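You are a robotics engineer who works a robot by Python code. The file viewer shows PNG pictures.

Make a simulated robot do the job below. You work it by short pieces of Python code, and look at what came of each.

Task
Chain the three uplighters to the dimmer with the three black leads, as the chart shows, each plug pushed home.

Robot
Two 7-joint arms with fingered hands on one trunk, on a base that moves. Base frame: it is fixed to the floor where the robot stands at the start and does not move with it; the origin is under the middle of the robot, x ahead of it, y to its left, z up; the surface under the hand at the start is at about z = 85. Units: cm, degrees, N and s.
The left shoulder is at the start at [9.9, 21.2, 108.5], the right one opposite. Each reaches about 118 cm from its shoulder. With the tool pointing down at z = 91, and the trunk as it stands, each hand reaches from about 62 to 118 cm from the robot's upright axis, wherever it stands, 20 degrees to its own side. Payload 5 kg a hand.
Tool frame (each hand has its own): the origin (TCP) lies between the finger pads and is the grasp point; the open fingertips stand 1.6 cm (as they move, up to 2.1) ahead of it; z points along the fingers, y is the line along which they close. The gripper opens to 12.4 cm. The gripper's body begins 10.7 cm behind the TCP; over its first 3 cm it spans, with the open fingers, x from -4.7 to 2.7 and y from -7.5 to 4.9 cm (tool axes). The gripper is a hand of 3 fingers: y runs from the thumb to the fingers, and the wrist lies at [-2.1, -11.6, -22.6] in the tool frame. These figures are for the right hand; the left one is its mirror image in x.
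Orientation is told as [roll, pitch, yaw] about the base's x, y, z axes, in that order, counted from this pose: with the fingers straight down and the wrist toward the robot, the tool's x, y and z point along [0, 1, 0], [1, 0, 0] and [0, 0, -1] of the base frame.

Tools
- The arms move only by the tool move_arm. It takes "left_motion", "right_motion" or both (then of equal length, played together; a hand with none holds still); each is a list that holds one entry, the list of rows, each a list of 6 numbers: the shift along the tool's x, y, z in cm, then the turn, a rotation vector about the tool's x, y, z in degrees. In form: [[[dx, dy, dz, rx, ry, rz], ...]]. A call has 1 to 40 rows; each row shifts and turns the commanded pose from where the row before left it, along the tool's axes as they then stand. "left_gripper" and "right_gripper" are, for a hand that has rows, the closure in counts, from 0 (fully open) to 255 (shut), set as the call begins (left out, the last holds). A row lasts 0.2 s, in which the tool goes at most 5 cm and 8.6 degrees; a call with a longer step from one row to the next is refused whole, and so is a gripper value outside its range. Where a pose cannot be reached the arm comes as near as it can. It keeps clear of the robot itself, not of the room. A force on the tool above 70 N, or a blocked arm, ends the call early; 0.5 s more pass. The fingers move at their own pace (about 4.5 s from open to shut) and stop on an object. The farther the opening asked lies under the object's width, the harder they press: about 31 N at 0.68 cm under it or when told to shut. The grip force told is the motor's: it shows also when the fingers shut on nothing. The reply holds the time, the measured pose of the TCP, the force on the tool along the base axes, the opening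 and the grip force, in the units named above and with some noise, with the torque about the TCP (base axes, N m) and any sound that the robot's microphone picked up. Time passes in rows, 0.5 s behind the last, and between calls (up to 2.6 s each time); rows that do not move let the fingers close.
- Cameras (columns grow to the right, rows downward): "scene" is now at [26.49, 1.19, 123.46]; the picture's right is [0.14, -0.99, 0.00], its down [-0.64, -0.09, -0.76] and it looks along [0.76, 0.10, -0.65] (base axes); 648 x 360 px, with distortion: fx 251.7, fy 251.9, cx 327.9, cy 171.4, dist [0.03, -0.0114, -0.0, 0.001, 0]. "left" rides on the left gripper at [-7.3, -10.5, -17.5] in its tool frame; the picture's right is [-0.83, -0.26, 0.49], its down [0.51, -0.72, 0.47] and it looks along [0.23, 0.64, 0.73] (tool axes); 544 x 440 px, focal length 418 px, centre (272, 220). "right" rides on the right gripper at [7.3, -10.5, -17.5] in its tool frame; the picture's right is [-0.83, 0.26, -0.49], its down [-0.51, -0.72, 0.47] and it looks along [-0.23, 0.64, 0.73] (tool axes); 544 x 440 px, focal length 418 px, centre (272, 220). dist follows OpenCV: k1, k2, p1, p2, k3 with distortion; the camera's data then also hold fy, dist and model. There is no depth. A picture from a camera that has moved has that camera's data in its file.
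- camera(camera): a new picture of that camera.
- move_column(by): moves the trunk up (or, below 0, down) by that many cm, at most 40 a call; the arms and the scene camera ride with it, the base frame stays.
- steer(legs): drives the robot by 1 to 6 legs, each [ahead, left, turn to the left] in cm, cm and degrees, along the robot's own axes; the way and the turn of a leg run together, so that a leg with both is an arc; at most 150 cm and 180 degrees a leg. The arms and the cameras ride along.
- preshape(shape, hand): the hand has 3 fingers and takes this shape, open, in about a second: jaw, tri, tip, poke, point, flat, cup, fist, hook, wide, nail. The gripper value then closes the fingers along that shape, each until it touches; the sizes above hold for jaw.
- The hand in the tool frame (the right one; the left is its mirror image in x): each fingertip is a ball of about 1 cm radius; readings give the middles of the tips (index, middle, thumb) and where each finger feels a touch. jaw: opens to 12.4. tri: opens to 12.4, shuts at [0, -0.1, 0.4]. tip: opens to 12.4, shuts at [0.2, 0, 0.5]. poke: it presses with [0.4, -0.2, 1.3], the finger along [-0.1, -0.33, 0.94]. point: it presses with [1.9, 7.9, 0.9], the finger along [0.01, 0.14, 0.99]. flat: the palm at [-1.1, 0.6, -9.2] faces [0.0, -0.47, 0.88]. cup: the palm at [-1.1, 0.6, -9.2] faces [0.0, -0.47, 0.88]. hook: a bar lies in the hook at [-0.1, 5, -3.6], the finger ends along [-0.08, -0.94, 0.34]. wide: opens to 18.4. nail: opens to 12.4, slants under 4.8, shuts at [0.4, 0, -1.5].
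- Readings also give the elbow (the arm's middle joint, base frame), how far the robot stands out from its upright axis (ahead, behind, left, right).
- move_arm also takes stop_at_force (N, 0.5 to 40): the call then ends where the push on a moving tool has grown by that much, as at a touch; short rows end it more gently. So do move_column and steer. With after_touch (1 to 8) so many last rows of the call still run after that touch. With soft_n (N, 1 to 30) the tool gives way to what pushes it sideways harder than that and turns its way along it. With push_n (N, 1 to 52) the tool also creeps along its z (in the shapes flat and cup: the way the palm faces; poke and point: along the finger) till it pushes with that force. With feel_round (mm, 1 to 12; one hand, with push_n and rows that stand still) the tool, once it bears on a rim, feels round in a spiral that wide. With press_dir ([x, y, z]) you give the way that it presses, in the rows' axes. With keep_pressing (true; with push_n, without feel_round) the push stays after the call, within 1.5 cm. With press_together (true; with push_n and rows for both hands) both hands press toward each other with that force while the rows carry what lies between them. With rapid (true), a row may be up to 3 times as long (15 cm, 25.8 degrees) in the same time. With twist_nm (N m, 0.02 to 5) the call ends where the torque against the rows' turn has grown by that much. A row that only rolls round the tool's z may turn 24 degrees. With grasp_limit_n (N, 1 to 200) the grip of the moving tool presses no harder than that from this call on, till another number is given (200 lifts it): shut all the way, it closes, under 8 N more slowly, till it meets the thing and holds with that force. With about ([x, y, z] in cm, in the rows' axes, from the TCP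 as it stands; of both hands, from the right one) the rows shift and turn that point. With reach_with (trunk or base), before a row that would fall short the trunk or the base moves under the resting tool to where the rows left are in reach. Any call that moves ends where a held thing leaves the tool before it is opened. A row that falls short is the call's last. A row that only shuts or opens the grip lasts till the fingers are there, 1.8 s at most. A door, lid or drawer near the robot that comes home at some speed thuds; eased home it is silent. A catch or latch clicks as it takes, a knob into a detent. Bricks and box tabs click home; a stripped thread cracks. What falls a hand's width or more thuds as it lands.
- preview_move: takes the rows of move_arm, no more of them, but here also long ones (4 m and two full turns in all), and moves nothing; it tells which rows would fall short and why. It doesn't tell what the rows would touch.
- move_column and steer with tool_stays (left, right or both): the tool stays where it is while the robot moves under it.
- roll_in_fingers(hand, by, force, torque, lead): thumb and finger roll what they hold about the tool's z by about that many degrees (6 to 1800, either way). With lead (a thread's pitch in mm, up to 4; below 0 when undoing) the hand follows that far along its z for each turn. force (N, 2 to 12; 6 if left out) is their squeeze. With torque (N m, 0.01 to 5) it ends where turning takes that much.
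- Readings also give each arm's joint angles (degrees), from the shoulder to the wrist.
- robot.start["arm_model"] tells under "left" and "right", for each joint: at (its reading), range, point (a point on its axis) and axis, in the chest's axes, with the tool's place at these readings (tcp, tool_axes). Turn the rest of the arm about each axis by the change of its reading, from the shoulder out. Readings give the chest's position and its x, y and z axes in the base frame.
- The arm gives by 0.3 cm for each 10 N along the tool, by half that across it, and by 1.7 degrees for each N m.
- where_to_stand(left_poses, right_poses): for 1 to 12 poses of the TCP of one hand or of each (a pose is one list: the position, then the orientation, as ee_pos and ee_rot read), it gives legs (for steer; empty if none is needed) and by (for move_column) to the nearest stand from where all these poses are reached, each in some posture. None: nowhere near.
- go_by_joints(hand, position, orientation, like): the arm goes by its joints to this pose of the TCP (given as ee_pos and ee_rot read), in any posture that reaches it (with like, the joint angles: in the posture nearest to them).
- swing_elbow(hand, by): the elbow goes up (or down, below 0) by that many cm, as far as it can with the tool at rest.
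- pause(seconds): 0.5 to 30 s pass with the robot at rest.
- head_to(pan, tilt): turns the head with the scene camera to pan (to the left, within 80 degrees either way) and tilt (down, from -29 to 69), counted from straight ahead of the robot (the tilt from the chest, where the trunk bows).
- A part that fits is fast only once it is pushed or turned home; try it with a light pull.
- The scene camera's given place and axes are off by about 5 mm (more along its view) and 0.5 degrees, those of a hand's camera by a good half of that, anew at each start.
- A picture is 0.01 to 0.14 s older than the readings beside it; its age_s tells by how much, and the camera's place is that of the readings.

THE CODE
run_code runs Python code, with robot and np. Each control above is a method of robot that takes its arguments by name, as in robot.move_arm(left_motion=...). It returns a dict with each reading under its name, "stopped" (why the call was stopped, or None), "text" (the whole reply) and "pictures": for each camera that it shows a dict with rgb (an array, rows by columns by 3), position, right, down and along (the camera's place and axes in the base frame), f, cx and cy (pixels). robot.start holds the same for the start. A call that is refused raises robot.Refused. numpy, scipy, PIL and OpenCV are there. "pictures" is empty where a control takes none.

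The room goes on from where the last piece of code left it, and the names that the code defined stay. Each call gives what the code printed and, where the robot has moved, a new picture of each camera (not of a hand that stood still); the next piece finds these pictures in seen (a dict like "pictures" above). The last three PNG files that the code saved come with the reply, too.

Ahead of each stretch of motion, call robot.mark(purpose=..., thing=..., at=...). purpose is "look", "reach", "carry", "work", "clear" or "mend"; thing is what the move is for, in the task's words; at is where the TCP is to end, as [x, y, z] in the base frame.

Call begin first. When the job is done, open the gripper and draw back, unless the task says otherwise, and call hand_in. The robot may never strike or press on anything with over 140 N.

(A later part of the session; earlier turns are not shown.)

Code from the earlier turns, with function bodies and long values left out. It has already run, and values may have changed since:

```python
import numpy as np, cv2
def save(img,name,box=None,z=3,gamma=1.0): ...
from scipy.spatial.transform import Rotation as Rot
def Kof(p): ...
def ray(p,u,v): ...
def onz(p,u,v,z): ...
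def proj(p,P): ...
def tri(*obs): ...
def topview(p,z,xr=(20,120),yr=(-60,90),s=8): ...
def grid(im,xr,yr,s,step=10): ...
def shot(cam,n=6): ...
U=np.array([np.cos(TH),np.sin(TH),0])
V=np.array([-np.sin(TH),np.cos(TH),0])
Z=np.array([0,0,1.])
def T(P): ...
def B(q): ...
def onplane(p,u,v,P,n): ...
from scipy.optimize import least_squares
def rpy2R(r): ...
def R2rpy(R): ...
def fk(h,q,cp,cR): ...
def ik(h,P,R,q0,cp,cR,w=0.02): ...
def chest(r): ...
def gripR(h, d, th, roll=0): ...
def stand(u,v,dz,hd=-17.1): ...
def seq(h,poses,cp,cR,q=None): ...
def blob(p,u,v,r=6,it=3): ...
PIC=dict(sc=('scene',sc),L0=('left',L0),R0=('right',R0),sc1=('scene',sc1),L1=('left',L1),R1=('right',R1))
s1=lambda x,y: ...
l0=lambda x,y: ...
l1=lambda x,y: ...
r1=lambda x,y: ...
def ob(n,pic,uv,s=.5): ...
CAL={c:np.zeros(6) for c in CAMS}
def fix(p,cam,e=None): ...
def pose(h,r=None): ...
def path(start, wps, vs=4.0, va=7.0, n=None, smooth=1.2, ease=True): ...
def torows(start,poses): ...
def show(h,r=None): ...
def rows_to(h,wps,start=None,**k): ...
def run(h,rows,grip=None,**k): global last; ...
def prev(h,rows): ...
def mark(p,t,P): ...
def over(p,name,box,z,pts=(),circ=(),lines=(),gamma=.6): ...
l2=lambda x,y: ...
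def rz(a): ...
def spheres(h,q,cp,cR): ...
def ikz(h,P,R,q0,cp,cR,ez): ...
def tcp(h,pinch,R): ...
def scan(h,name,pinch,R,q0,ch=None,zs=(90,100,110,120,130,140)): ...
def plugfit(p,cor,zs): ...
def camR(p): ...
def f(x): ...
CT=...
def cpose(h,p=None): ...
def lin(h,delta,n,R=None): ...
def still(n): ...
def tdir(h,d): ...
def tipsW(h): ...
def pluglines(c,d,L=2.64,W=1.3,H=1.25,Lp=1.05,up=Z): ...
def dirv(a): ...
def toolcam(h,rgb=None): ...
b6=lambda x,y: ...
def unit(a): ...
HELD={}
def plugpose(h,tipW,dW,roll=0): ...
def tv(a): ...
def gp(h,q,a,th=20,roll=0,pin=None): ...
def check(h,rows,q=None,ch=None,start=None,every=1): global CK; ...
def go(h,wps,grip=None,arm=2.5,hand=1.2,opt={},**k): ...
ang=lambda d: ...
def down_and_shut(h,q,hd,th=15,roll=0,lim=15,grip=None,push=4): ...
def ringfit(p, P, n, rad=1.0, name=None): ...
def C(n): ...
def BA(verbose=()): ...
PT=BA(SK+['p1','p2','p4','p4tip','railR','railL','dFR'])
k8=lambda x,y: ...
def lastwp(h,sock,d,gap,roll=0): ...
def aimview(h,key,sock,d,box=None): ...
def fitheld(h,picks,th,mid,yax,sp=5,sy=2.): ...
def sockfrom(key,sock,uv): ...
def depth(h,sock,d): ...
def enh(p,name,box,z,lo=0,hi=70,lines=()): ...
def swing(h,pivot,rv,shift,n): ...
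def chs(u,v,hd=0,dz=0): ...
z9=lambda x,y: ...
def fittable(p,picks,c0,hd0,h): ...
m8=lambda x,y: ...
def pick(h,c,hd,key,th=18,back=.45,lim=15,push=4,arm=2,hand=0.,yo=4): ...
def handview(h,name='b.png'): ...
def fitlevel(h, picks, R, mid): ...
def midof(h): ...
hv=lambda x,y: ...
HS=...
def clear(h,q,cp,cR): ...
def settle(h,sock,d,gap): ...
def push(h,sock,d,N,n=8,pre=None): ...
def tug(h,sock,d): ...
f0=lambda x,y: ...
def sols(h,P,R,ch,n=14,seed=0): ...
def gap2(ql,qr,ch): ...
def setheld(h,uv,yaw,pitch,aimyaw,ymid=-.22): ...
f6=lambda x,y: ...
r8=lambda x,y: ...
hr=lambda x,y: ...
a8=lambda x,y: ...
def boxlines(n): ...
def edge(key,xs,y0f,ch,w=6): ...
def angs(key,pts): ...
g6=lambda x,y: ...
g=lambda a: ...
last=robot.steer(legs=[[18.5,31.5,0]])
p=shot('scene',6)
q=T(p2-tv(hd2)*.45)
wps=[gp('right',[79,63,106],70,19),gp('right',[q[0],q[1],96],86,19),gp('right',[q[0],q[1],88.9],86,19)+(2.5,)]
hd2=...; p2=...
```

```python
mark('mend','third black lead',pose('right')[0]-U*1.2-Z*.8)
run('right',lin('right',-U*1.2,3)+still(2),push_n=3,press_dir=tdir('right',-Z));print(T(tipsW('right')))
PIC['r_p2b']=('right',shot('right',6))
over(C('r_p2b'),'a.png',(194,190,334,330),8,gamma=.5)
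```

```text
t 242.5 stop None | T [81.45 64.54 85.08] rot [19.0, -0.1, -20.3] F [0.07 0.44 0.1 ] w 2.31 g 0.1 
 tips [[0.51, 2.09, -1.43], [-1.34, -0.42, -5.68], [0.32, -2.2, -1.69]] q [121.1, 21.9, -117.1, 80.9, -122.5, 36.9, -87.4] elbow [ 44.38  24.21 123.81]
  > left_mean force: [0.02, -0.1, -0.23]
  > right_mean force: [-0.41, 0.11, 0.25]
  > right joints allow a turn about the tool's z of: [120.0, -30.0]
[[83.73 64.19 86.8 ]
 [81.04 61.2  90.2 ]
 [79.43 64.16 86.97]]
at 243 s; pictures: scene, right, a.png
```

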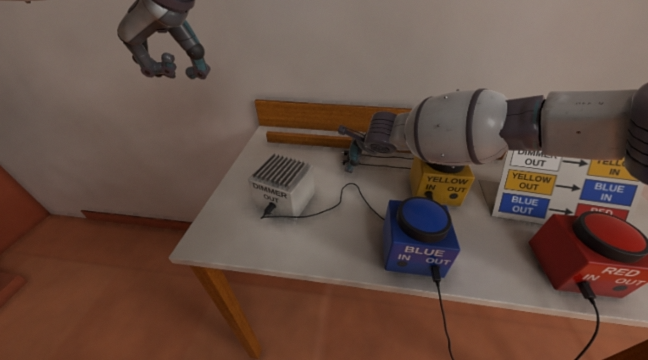

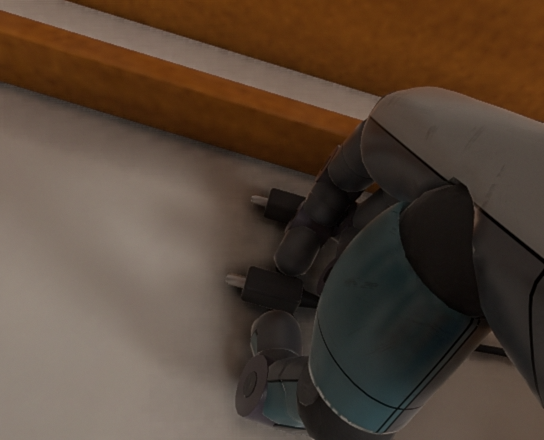

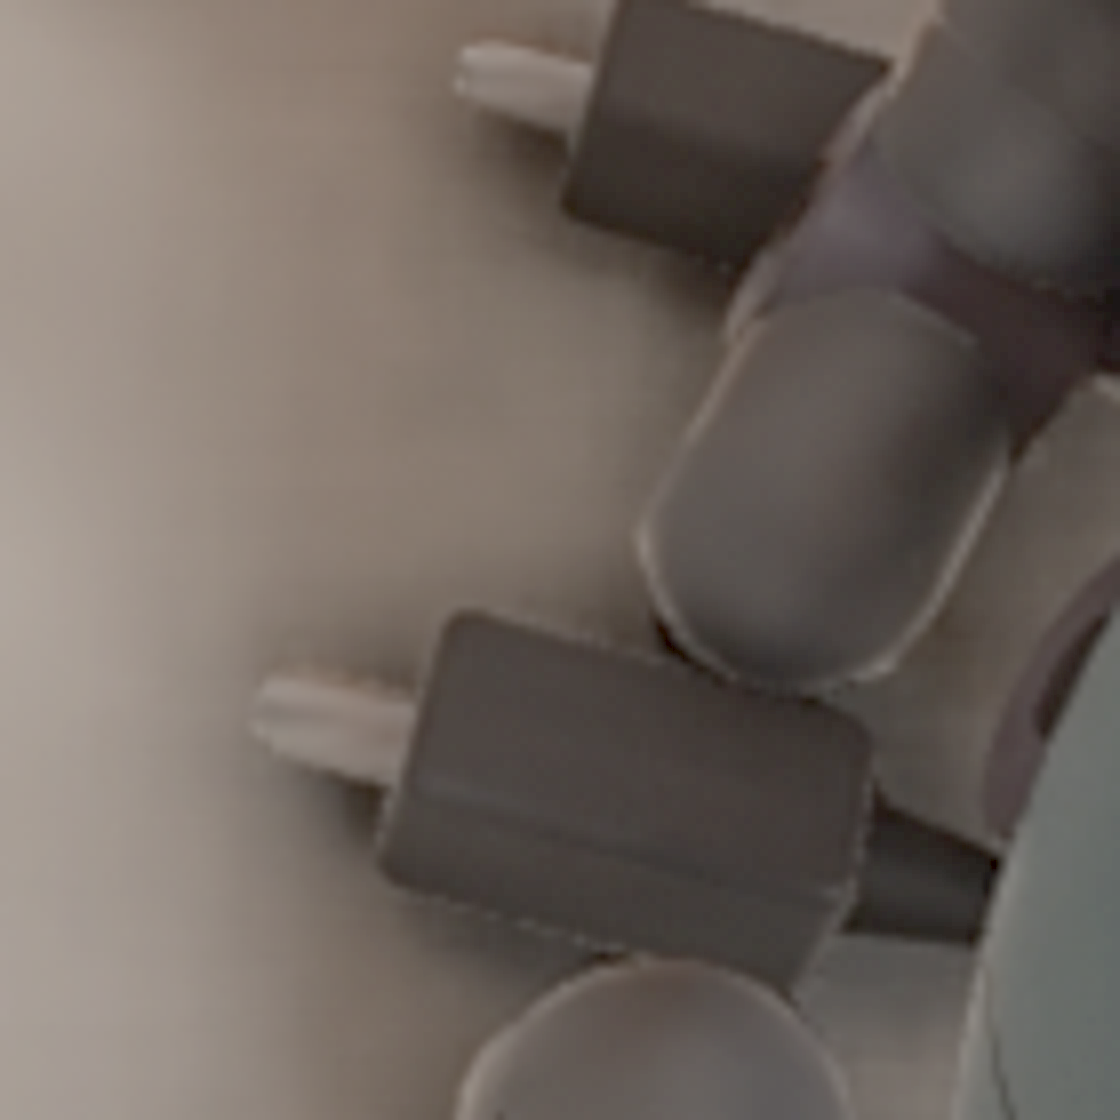

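```python
r8b=lambda x,y:np.array([194+x/8,190+y/8])
p2,hd2=fittable(C('r_p2b'),{'tip':r8b(250,712),(1,1,1):r8b(452,605),(-1,1,1):r8b(880,718),(1,-1,-1):r8b(376,876),(1,-1,1):r8b(405,780)},p2,90,'right')
p1,hd1=fittable(C('r_p2b'),{'tip':r8b(455,68),(1,-1,-1):r8b(560,210),(1,-1,1):r8b(587,108)},B([87.5,65,85.64]),90,'right')
mark('reach','third black lead',pose('right')[0]-Z*.75)
run('right',lin('right',-Z*.55,2)+still(3),push_n=4,press_dir=tdir('right',-Z));tips=tipsW('right');print(T(tips))
e=((tips[0]+tips[2])/2-p2)@tv(90);print(e)
if max(tips[0][2],tips[2][2])<86.47 and -.85<e<0:
    run('right',still(6),grip=255,grasp_limit_n=22,push_n=4,press_dir=tdir('right',-Z));print(T(tipsW('right')))
handview('right');
```

```text
plug [82.35 64.68 85.64] 92.5 [ 1.9 -0.6 -0.5  1.  -2.2  0.1  0.4 -0.1  0.3 -0. ]
plug [88.15 64.84 85.64] 95.4 [ 0.1  0.1 -0.3  0.2  0.2 -0.4]
t 243.7 stop None | T [81.57 64.58 84.38] rot [19.1, 0.0, -20.2] F [-0.52 -0.68  5.1 ] w 2.39 g 0.1 
 tips [[0.5, 2.17, -1.48], [-1.34, -0.42, -5.68], [0.32, -2.2, -1.69]] q [120.5, 21.7, -117.1, 80.5, -122.9, 36.7, -87.2] elbow [ 44.13  24.53 123.76]
  > left_mean force: [-0.07, 0.06, -0.25]
  > right_mean force: [-0.33, 0.14, 5.69]
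  > right_touch: [[-0.11, 1.36, -0.71], -, [-0.22, -1.66, -0.58]]
  > right joints allow a turn about the tool's z of: [110.0, -30.0]
[[83.8  64.21 86.22]
 [81.04 61.25 89.59]
 [79.42 64.21 86.36]]
-0.46822470216635503
t 246.1 stop None | T [81.41 64.53 84.43] rot [19.0, -0.1, -20.3] F [-1.39 -1.26  3.6 ] w 0.88 g 22.0 
 tips [[0.56, 1.39, -1.5], [-1.2, -0.3, -7.0], [0.44, -1.71, -1.77]] q [120.5, 21.7, -117.0, 80.4, -123.0, 36.6, -87.2] elbow [ 44.13  24.53 123.76]
  > left_mean force: [-0.05, 0.2, -0.04]
  > right_mean force: [-0.83, 0.54, 3.59]
  > right_touch: [[0.27, 0.6, -0.99], -, [0.43, -0.92, -1.19]]
  > right joints allow a turn about the tool's z of: [110.0, -30.0]
[[83.02 64.4  86.14]
 [81.13 61.04 90.76]
 [79.91 64.37 86.35]]
at 246 s; pictures: scene, right, b.png
```

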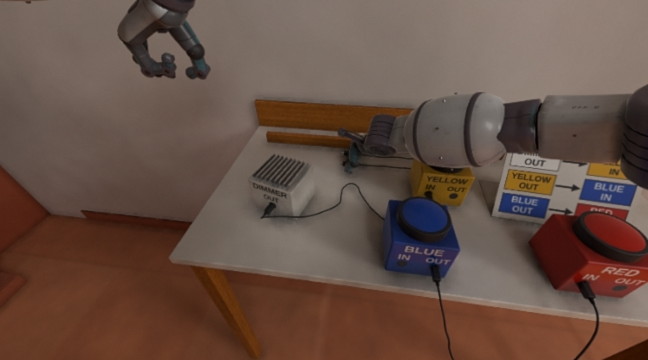

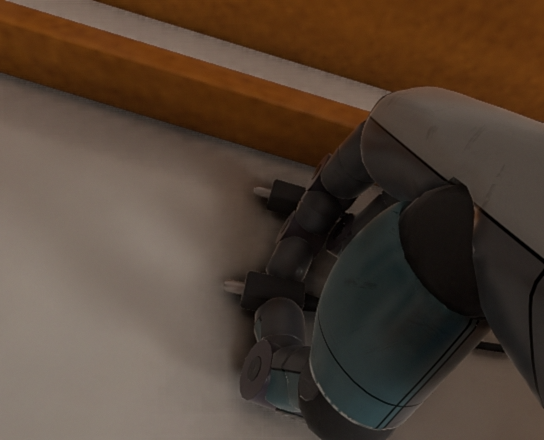

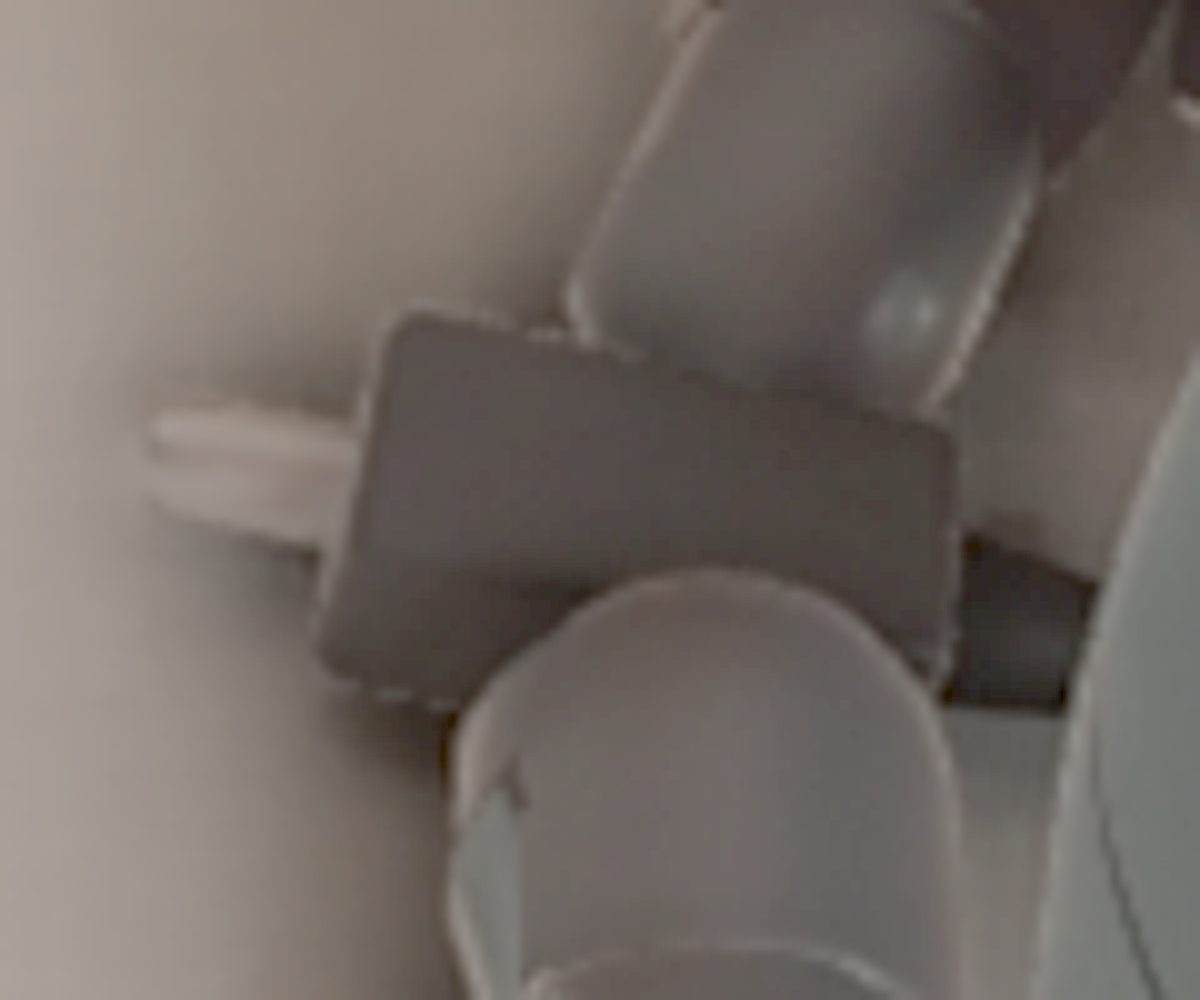

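```python
CAL0=CAL['right'].copy()
CAL['right']=CAL0+np.r_[CT['right'][1].T@np.array([-.15,.18,.44]),0,0,0]
fitlevel('right',{'tip':hr(148,460),(1,1,1):hr(398,308),(-1,1,1):hr(958,428),(1,-1,-1):hr(312,668),(1,-1,1):hr(340,545)},cpose('right')[1],midof('right'))
setheld('right',hr(148,460),-9,19,-6.5,ymid=-.13)
sk=PT['Yout']+V*.1;print(T(sk))
P,R=pose('right')
wps=[(P+Z*2.5-U*.3,R,1.2),gp('right',[79.5,64.5,94],80,19)+(3,),gp('right',[71,62,101],52,19),gp('right',[63,53,103.5],20,19),gp('right',[62.3,40,103],0,19,5),lastwp('right',sk+Z*7,U,2.2,8)+(3,),lastwp('right',sk,U,2.0,8)+(2,)]
rows=rows_to('right',wps);check('right',rows);print(robot.preview_move(right_motion=[rows])['text'])
```

```text
centre-mid [ 0.44 -0.02 -0.53] ang [-0.41  8.84] d [ 0.93 -0.15  0.32] tip [ 2.91 -0.53 -0.24] z 85.61123329978932 [-0.2 -1.5 -1.2  0.9 -0.3  0.2 -0.   0.2  1.7  0.1 -0.3 -0.1]
tip [ 2.89 -0.56 -0.23] [ 2.89 -0.5  -0.23]
[67.14 34.98 88.94]
check 25 (2.5, 'w7', 'bring', 24) (2.0, 'hand7', 'blue', 24) err 0.02 [ 127.   43. -118.  112. -114.   93.   -5.] [ 35.   9. 127.]
every row is in reach
right fingertips at the last pose, as now bent (base frame): [[69.7, 13.6, 88.9], [66.8, 15.9, 93.7], [70.5, 16.4, 89.5]]
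at 246 s; pictures: scene
```

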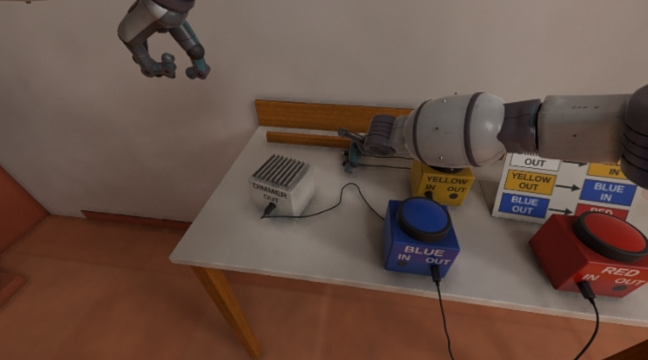

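```python
mark('carry','third black lead',lastwp('right',sk,U,0,8)[0])
go('right',wps[:-2]+[lastwp('right',sk+Z*4.5,U,2.4,8)+(3,)])
aimview('right','r_y1',sk,U,box=(129,215,329,385))
handview('right','c.png');
```

```text
check 22 (5.9, 'fore', 'bring', 0) (3.5, 'hand6', 'blue', 21) err 0.02 [ 130.   45. -117.  114. -111.   95.   -7.] [ 34.   8. 129.]
t 251.0 stop None | T [62.14 34.91 91.98] rot [17.7, 7.7, -113.9] F [0.21 1.01 0.4 ] w 0.57 g 21.8 
 tips [[0.55, 1.18, -1.36], [-1.35, -0.28, -7.12], [0.57, -1.7, -1.63]] q [128.8, 44.8, -115.0, 113.3, -111.7, 96.3, -7.1] elbow [ 34.48   7.59 128.42]
  > right_touch: [[0.41, 0.49, -1.05], -, [0.25, -0.89, -1.13]]
  > right joints allow a turn about the tool's z of: [200.0, -140.0]
tip-socket (along,left,up): cam [-2.17 -0.07  4.38] read [-2.28 -0.04  4.2 ] dir [ 1.   -0.   -0.01]
at 251 s; pictures: scene, right, b.png, a.png, c.png
```

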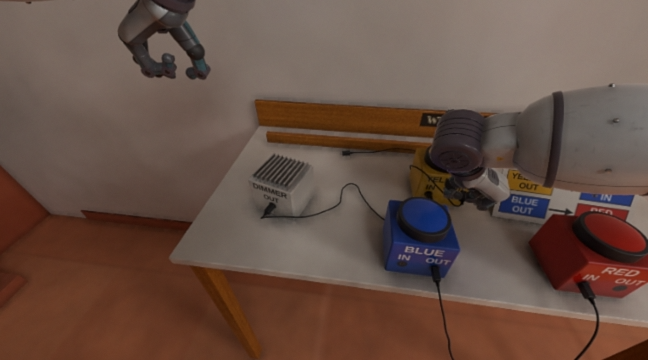

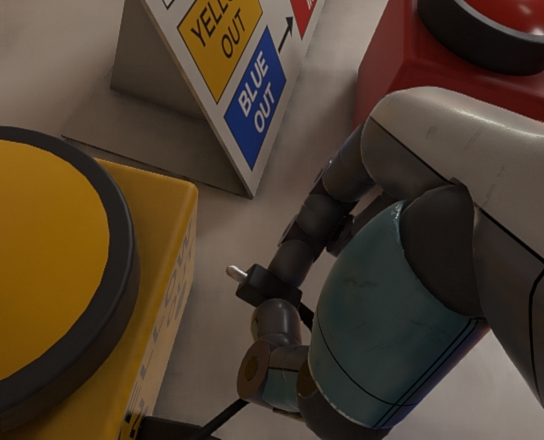

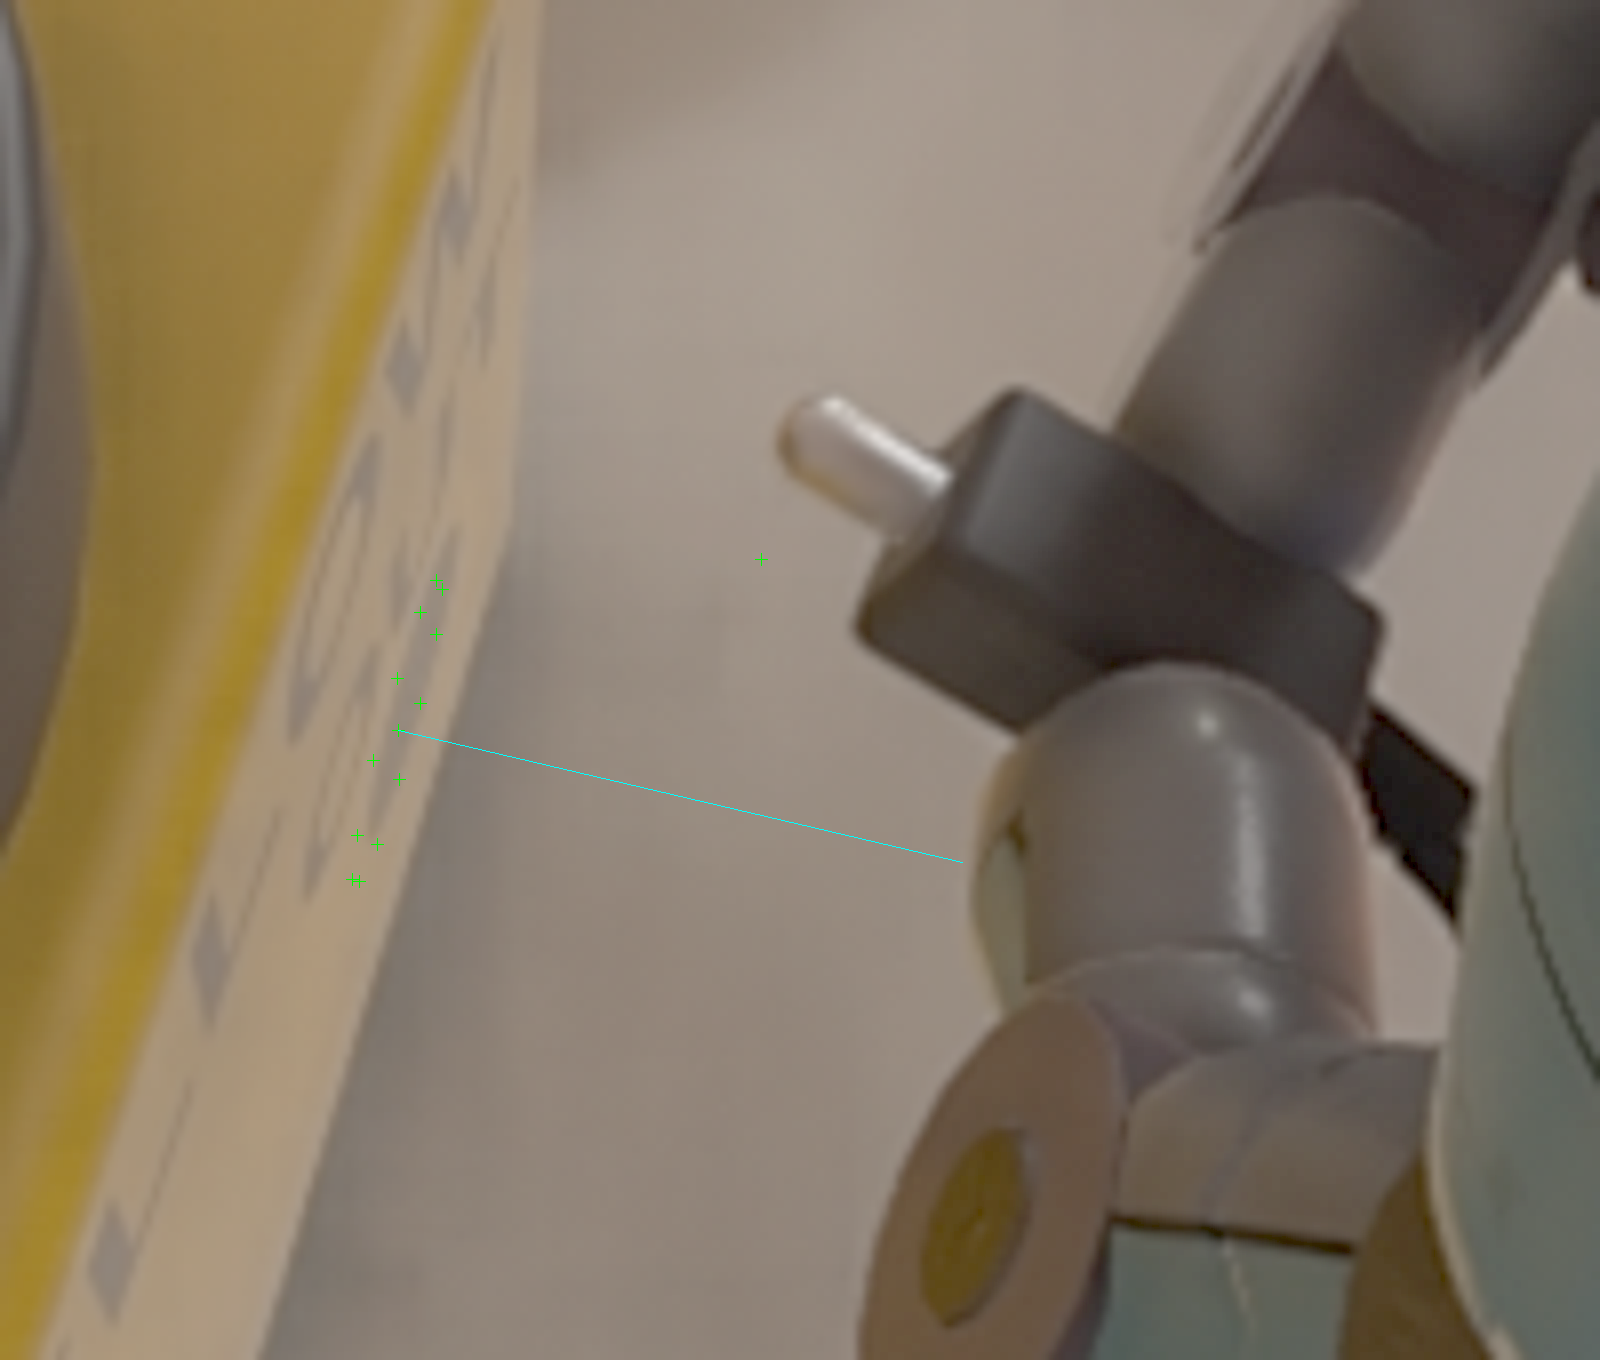

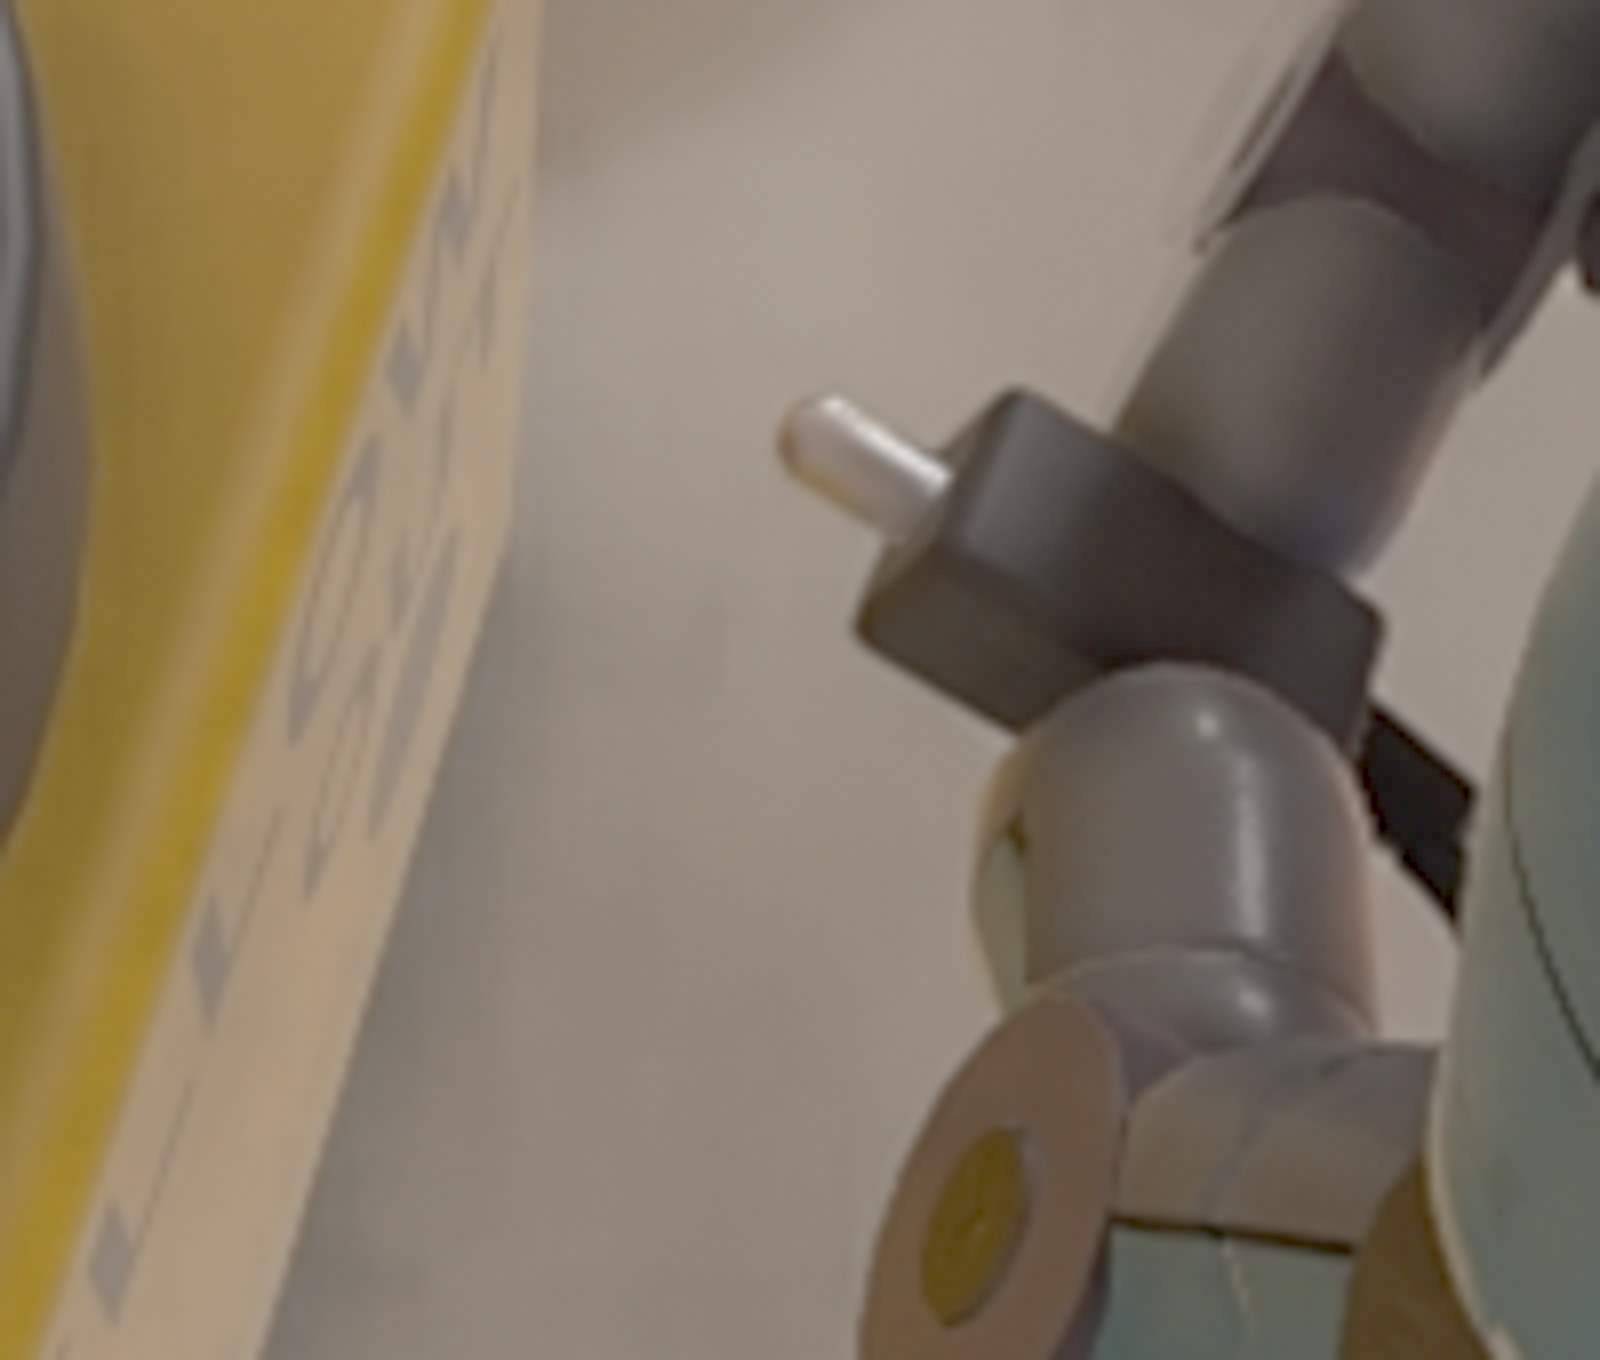

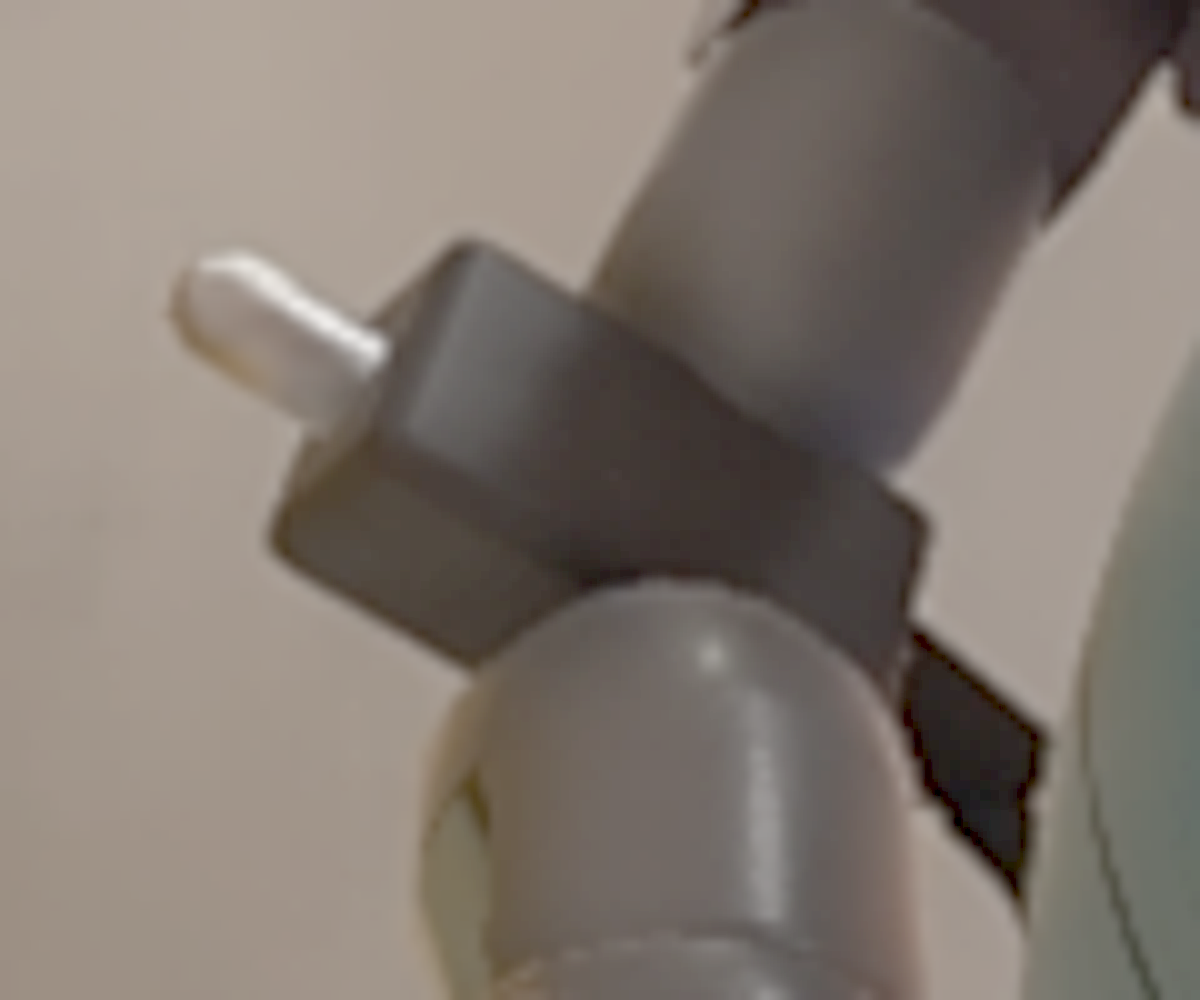

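```python
def fitfull(h,picks,ymid,show_=True):
    tc=toolcam(h)
    def ax(x):
        M=Rot.from_euler('yzx',[-x[3],0,0],degrees=True).as_matrix()@Rot.from_euler('z',x[4],degrees=True).as_matrix()@Rot.from_euler('x',x[5],degrees=True).as_matrix()
        return M[:,0],M[:,1],-M[:,2]
    def f(x):
        d,y,u=ax(x);o=[]
        for k,uv in picks.items():
            P=x[:3]+d*2.33 if k=='tip' else x[:3]+d*k[0]*1.31+y*k[1]*.615+u*k[2]*.615
            o+=list((proj(tc,P)-uv)/.6)
        return np.r_[o,((x[:3]-d*.45)[1]-ymid)/.06]
    s=least_squares(f,np.r_[.7,-.2,-1,19,-5,0]);d,y,u=ax(s.x)
    print('centre',s.x[:3],'pitch,yaw,roll',s.x[3:],'sd',np.sqrt(np.diag(np.linalg.inv(s.jac.T@s.jac)))[3:],'tip',s.x[:3]+d*2.33,s.fun.round(1));return s.x[:3]+d*2.33,d
fitfull('right',{'tip':hr(148,460),(1,1,1):hr(398,308),(-1,1,1):hr(958,428),(1,-1,-1):hr(312,668),(1,-1,1):hr(340,545)},-.16)
t_,d_=fitfull('right',{'tip':hr(178,278),(1,1,1):hr(468,234),(-1,1,1):hr(935,515),(1,-1,-1):hr(265,545),(1,-1,1):hr(380,425)},-.2)
PIC['s32']=('scene',shot('scene',8))
over(C('s32'),'a.png',(330,125,520,235),7,gamma=.7)
over(C('r_y1'),'b.png',(100,240,400,440),4,gamma=.5)
```

```text
centre [ 0.79 -0.26 -1.13] pitch,yaw,roll [22.6  -6.49 -1.01] sd [1.59 1.06 1.88] tip [ 2.92 -0.52 -0.24] [-0.6 -1.8 -0.3  1.  -1.5 -0.   1.8  0.6  0.7  0.  -0.8]
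centre [ 0.91 -0.17 -0.99] pitch,yaw,roll [3.96 4.58 4.94] sd [1.47 0.99 1.85] tip [ 3.23  0.02 -0.83] [ 0.4 -0.3 -0.2 -0.6 -0.3  0.1  0.4  0.5 -0.2  0.2 -0.1]
at 251 s; pictures: a.png, b.png
```

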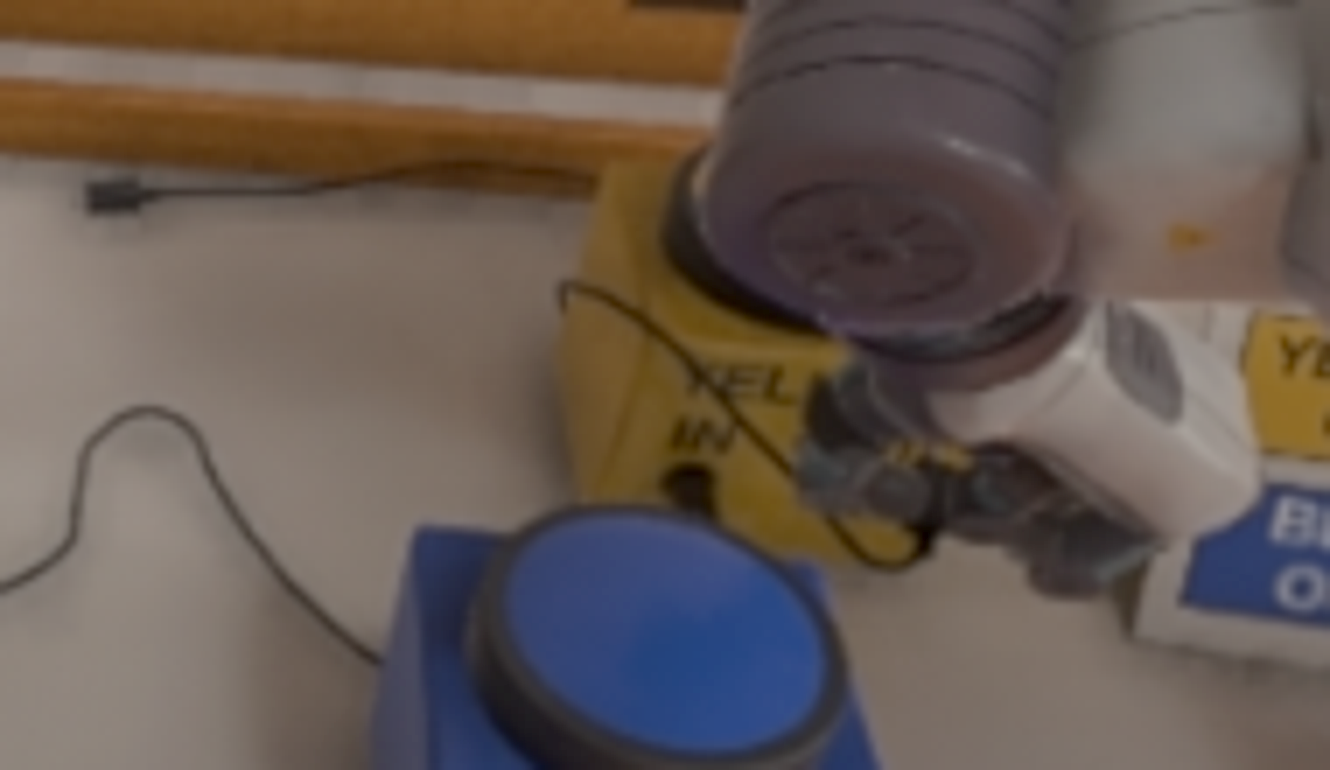

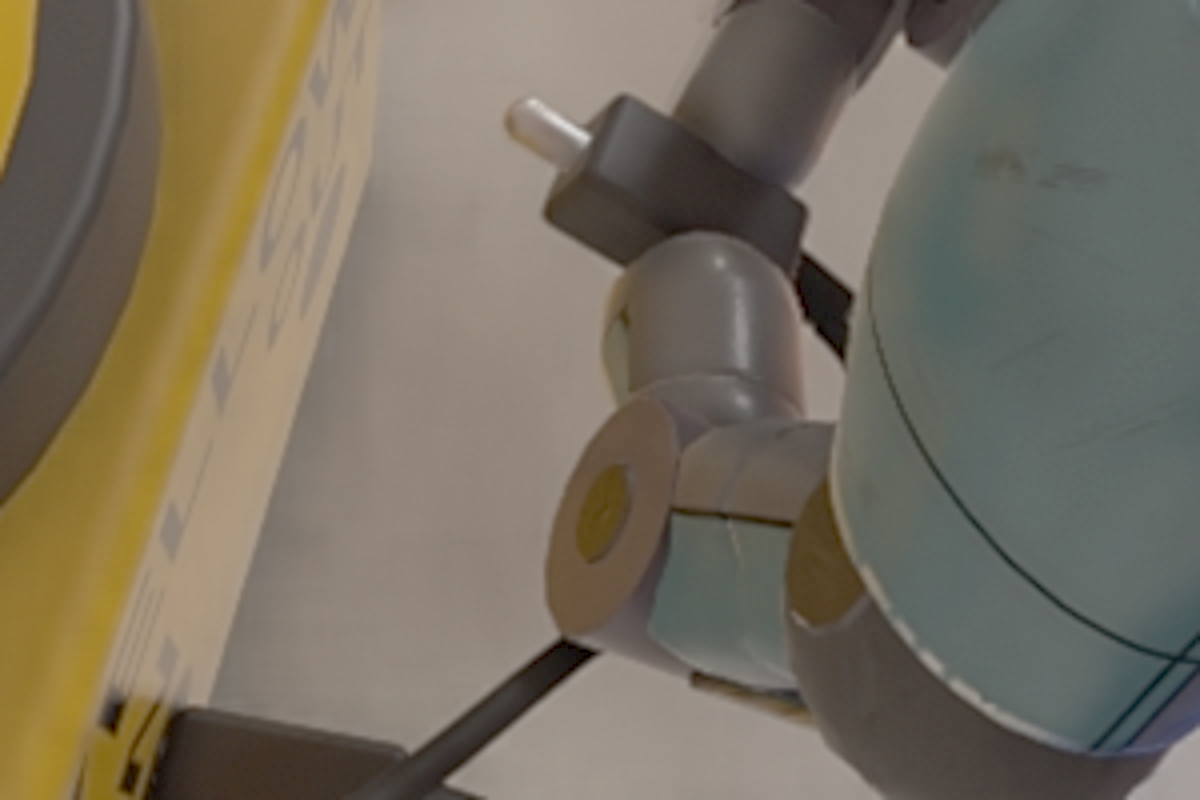

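```python
s2=onz(C('r_y1'),129+414.5/8,215+688/8,88.95);print(T(s2))
sk=B([67.14,34.78,88.95])
dvv=lambda p_,y:np.array([np.cos(np.radians(p_))*np.cos(np.radians(y)),np.sin(np.radians(y)),np.sin(np.radians(p_))*np.cos(np.radians(y))])
HELD['right']['tip']=t_;HELD['right']['d']=dvv(18,-2)
for th in(8,12,15,18):
    for g in(0,-1.1):
        HELD['right']['d']=dvv(th,-2);q,e=ik('right',*lastwp('right',sk,U,g,8),np.array(last['right_joint angles']),*chest(last));print(th,g,clear('right',q,*chest(last)))
print(HS)
```

```text
[67.11 34.66 88.95]
8 0 ((5.2, 'w7', 'bring'), (1.5, 'hand0', 'yellow'))
8 -1.1 ((5.8, 'w7', 'bring'), (0.5, 'hand0', 'yellow'))
12 0 ((4.1, 'w7', 'bring'), (1.6, 'hand0', 'yellow'))
12 -1.1 ((4.7, 'w7', 'bring'), (0.6, 'hand0', 'yellow'))
15 0 ((3.3, 'w7', 'bring'), (1.7, 'hand0', 'yellow'))
15 -1.1 ((3.9, 'w7', 'bring'), (0.6, 'hand0', 'yellow'))
18 0 ((2.6, 'w7', 'bring'), (1.7, 'hand0', 'yellow'))
18 -1.1 ((3.0, 'w7', 'bring'), (0.7, 'hand0', 'yellow'))
[[  1.    3.7  -3.    1.2]
 [  1.5   4.5  -6.    1.3]
 [  1.4   2.8 -10.    1.7]
 [ -1.9   3.  -10.    1.8]
 [ -1.5   3.6  -5.5   1.4]
 [  0.1  -4.6  -3.2   1.4]
 [  0.   -5.8  -7.2   1.8]
 [  0.   -4.3 -10.    2.3]
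 [ -0.5   0.  -12.3   3.3]
 [ -1.2  -4.  -14.5   3.4]
 [  7.3 -10.8 -18.3   2.2]
 [ -1.9   0.  -11.5   1.8]]
at 251 s; pictures: none, as the robot has not moved
```

```python
HELD['right']['d']=dvv(11,2)
go('right',[lastwp('right',sk,U,2.3,8)],vs=1.5,va=4)
aimview('right','r_y2',sk,U,box=(159,215,329,345))
handview('right','c.png');
```

```text
check 6 (3.4, 'w7', 'bring', 5) (2.1, 'hand6', 'blue', 3) err 0.0 [ 127.   45. -117.  112. -113.   91.  -19.] [ 34.   7. 127.]
t 253.1 stop None | T [61.86 35.1  87.56] rot [11.6, 8.3, -105.1] F [3.05 3.35 5.4 ] w 0.56 g 21.7 
 tips [[0.6, 1.06, -1.38], [-1.35, -0.28, -7.12], [0.57, -1.7, -1.63]] q [126.8, 45.1, -117.1, 111.4, -112.8, 90.8, -18.5] elbow [ 34.37   7.53 126.92]
  > right_touch: [[0.5, 0.49, -1.19], -, [0.39, -1.0, -1.13]]
  > right joints allow a turn about the tool's z of: [210.0, -120.0]
tip-socket (along,left,up): cam [-2.17  0.07  0.34] read [-2.28  0.2   0.05] dir [ 1. -0.  0.]
at 253 s; pictures: scene, right, b.png, a.png, c.png
```

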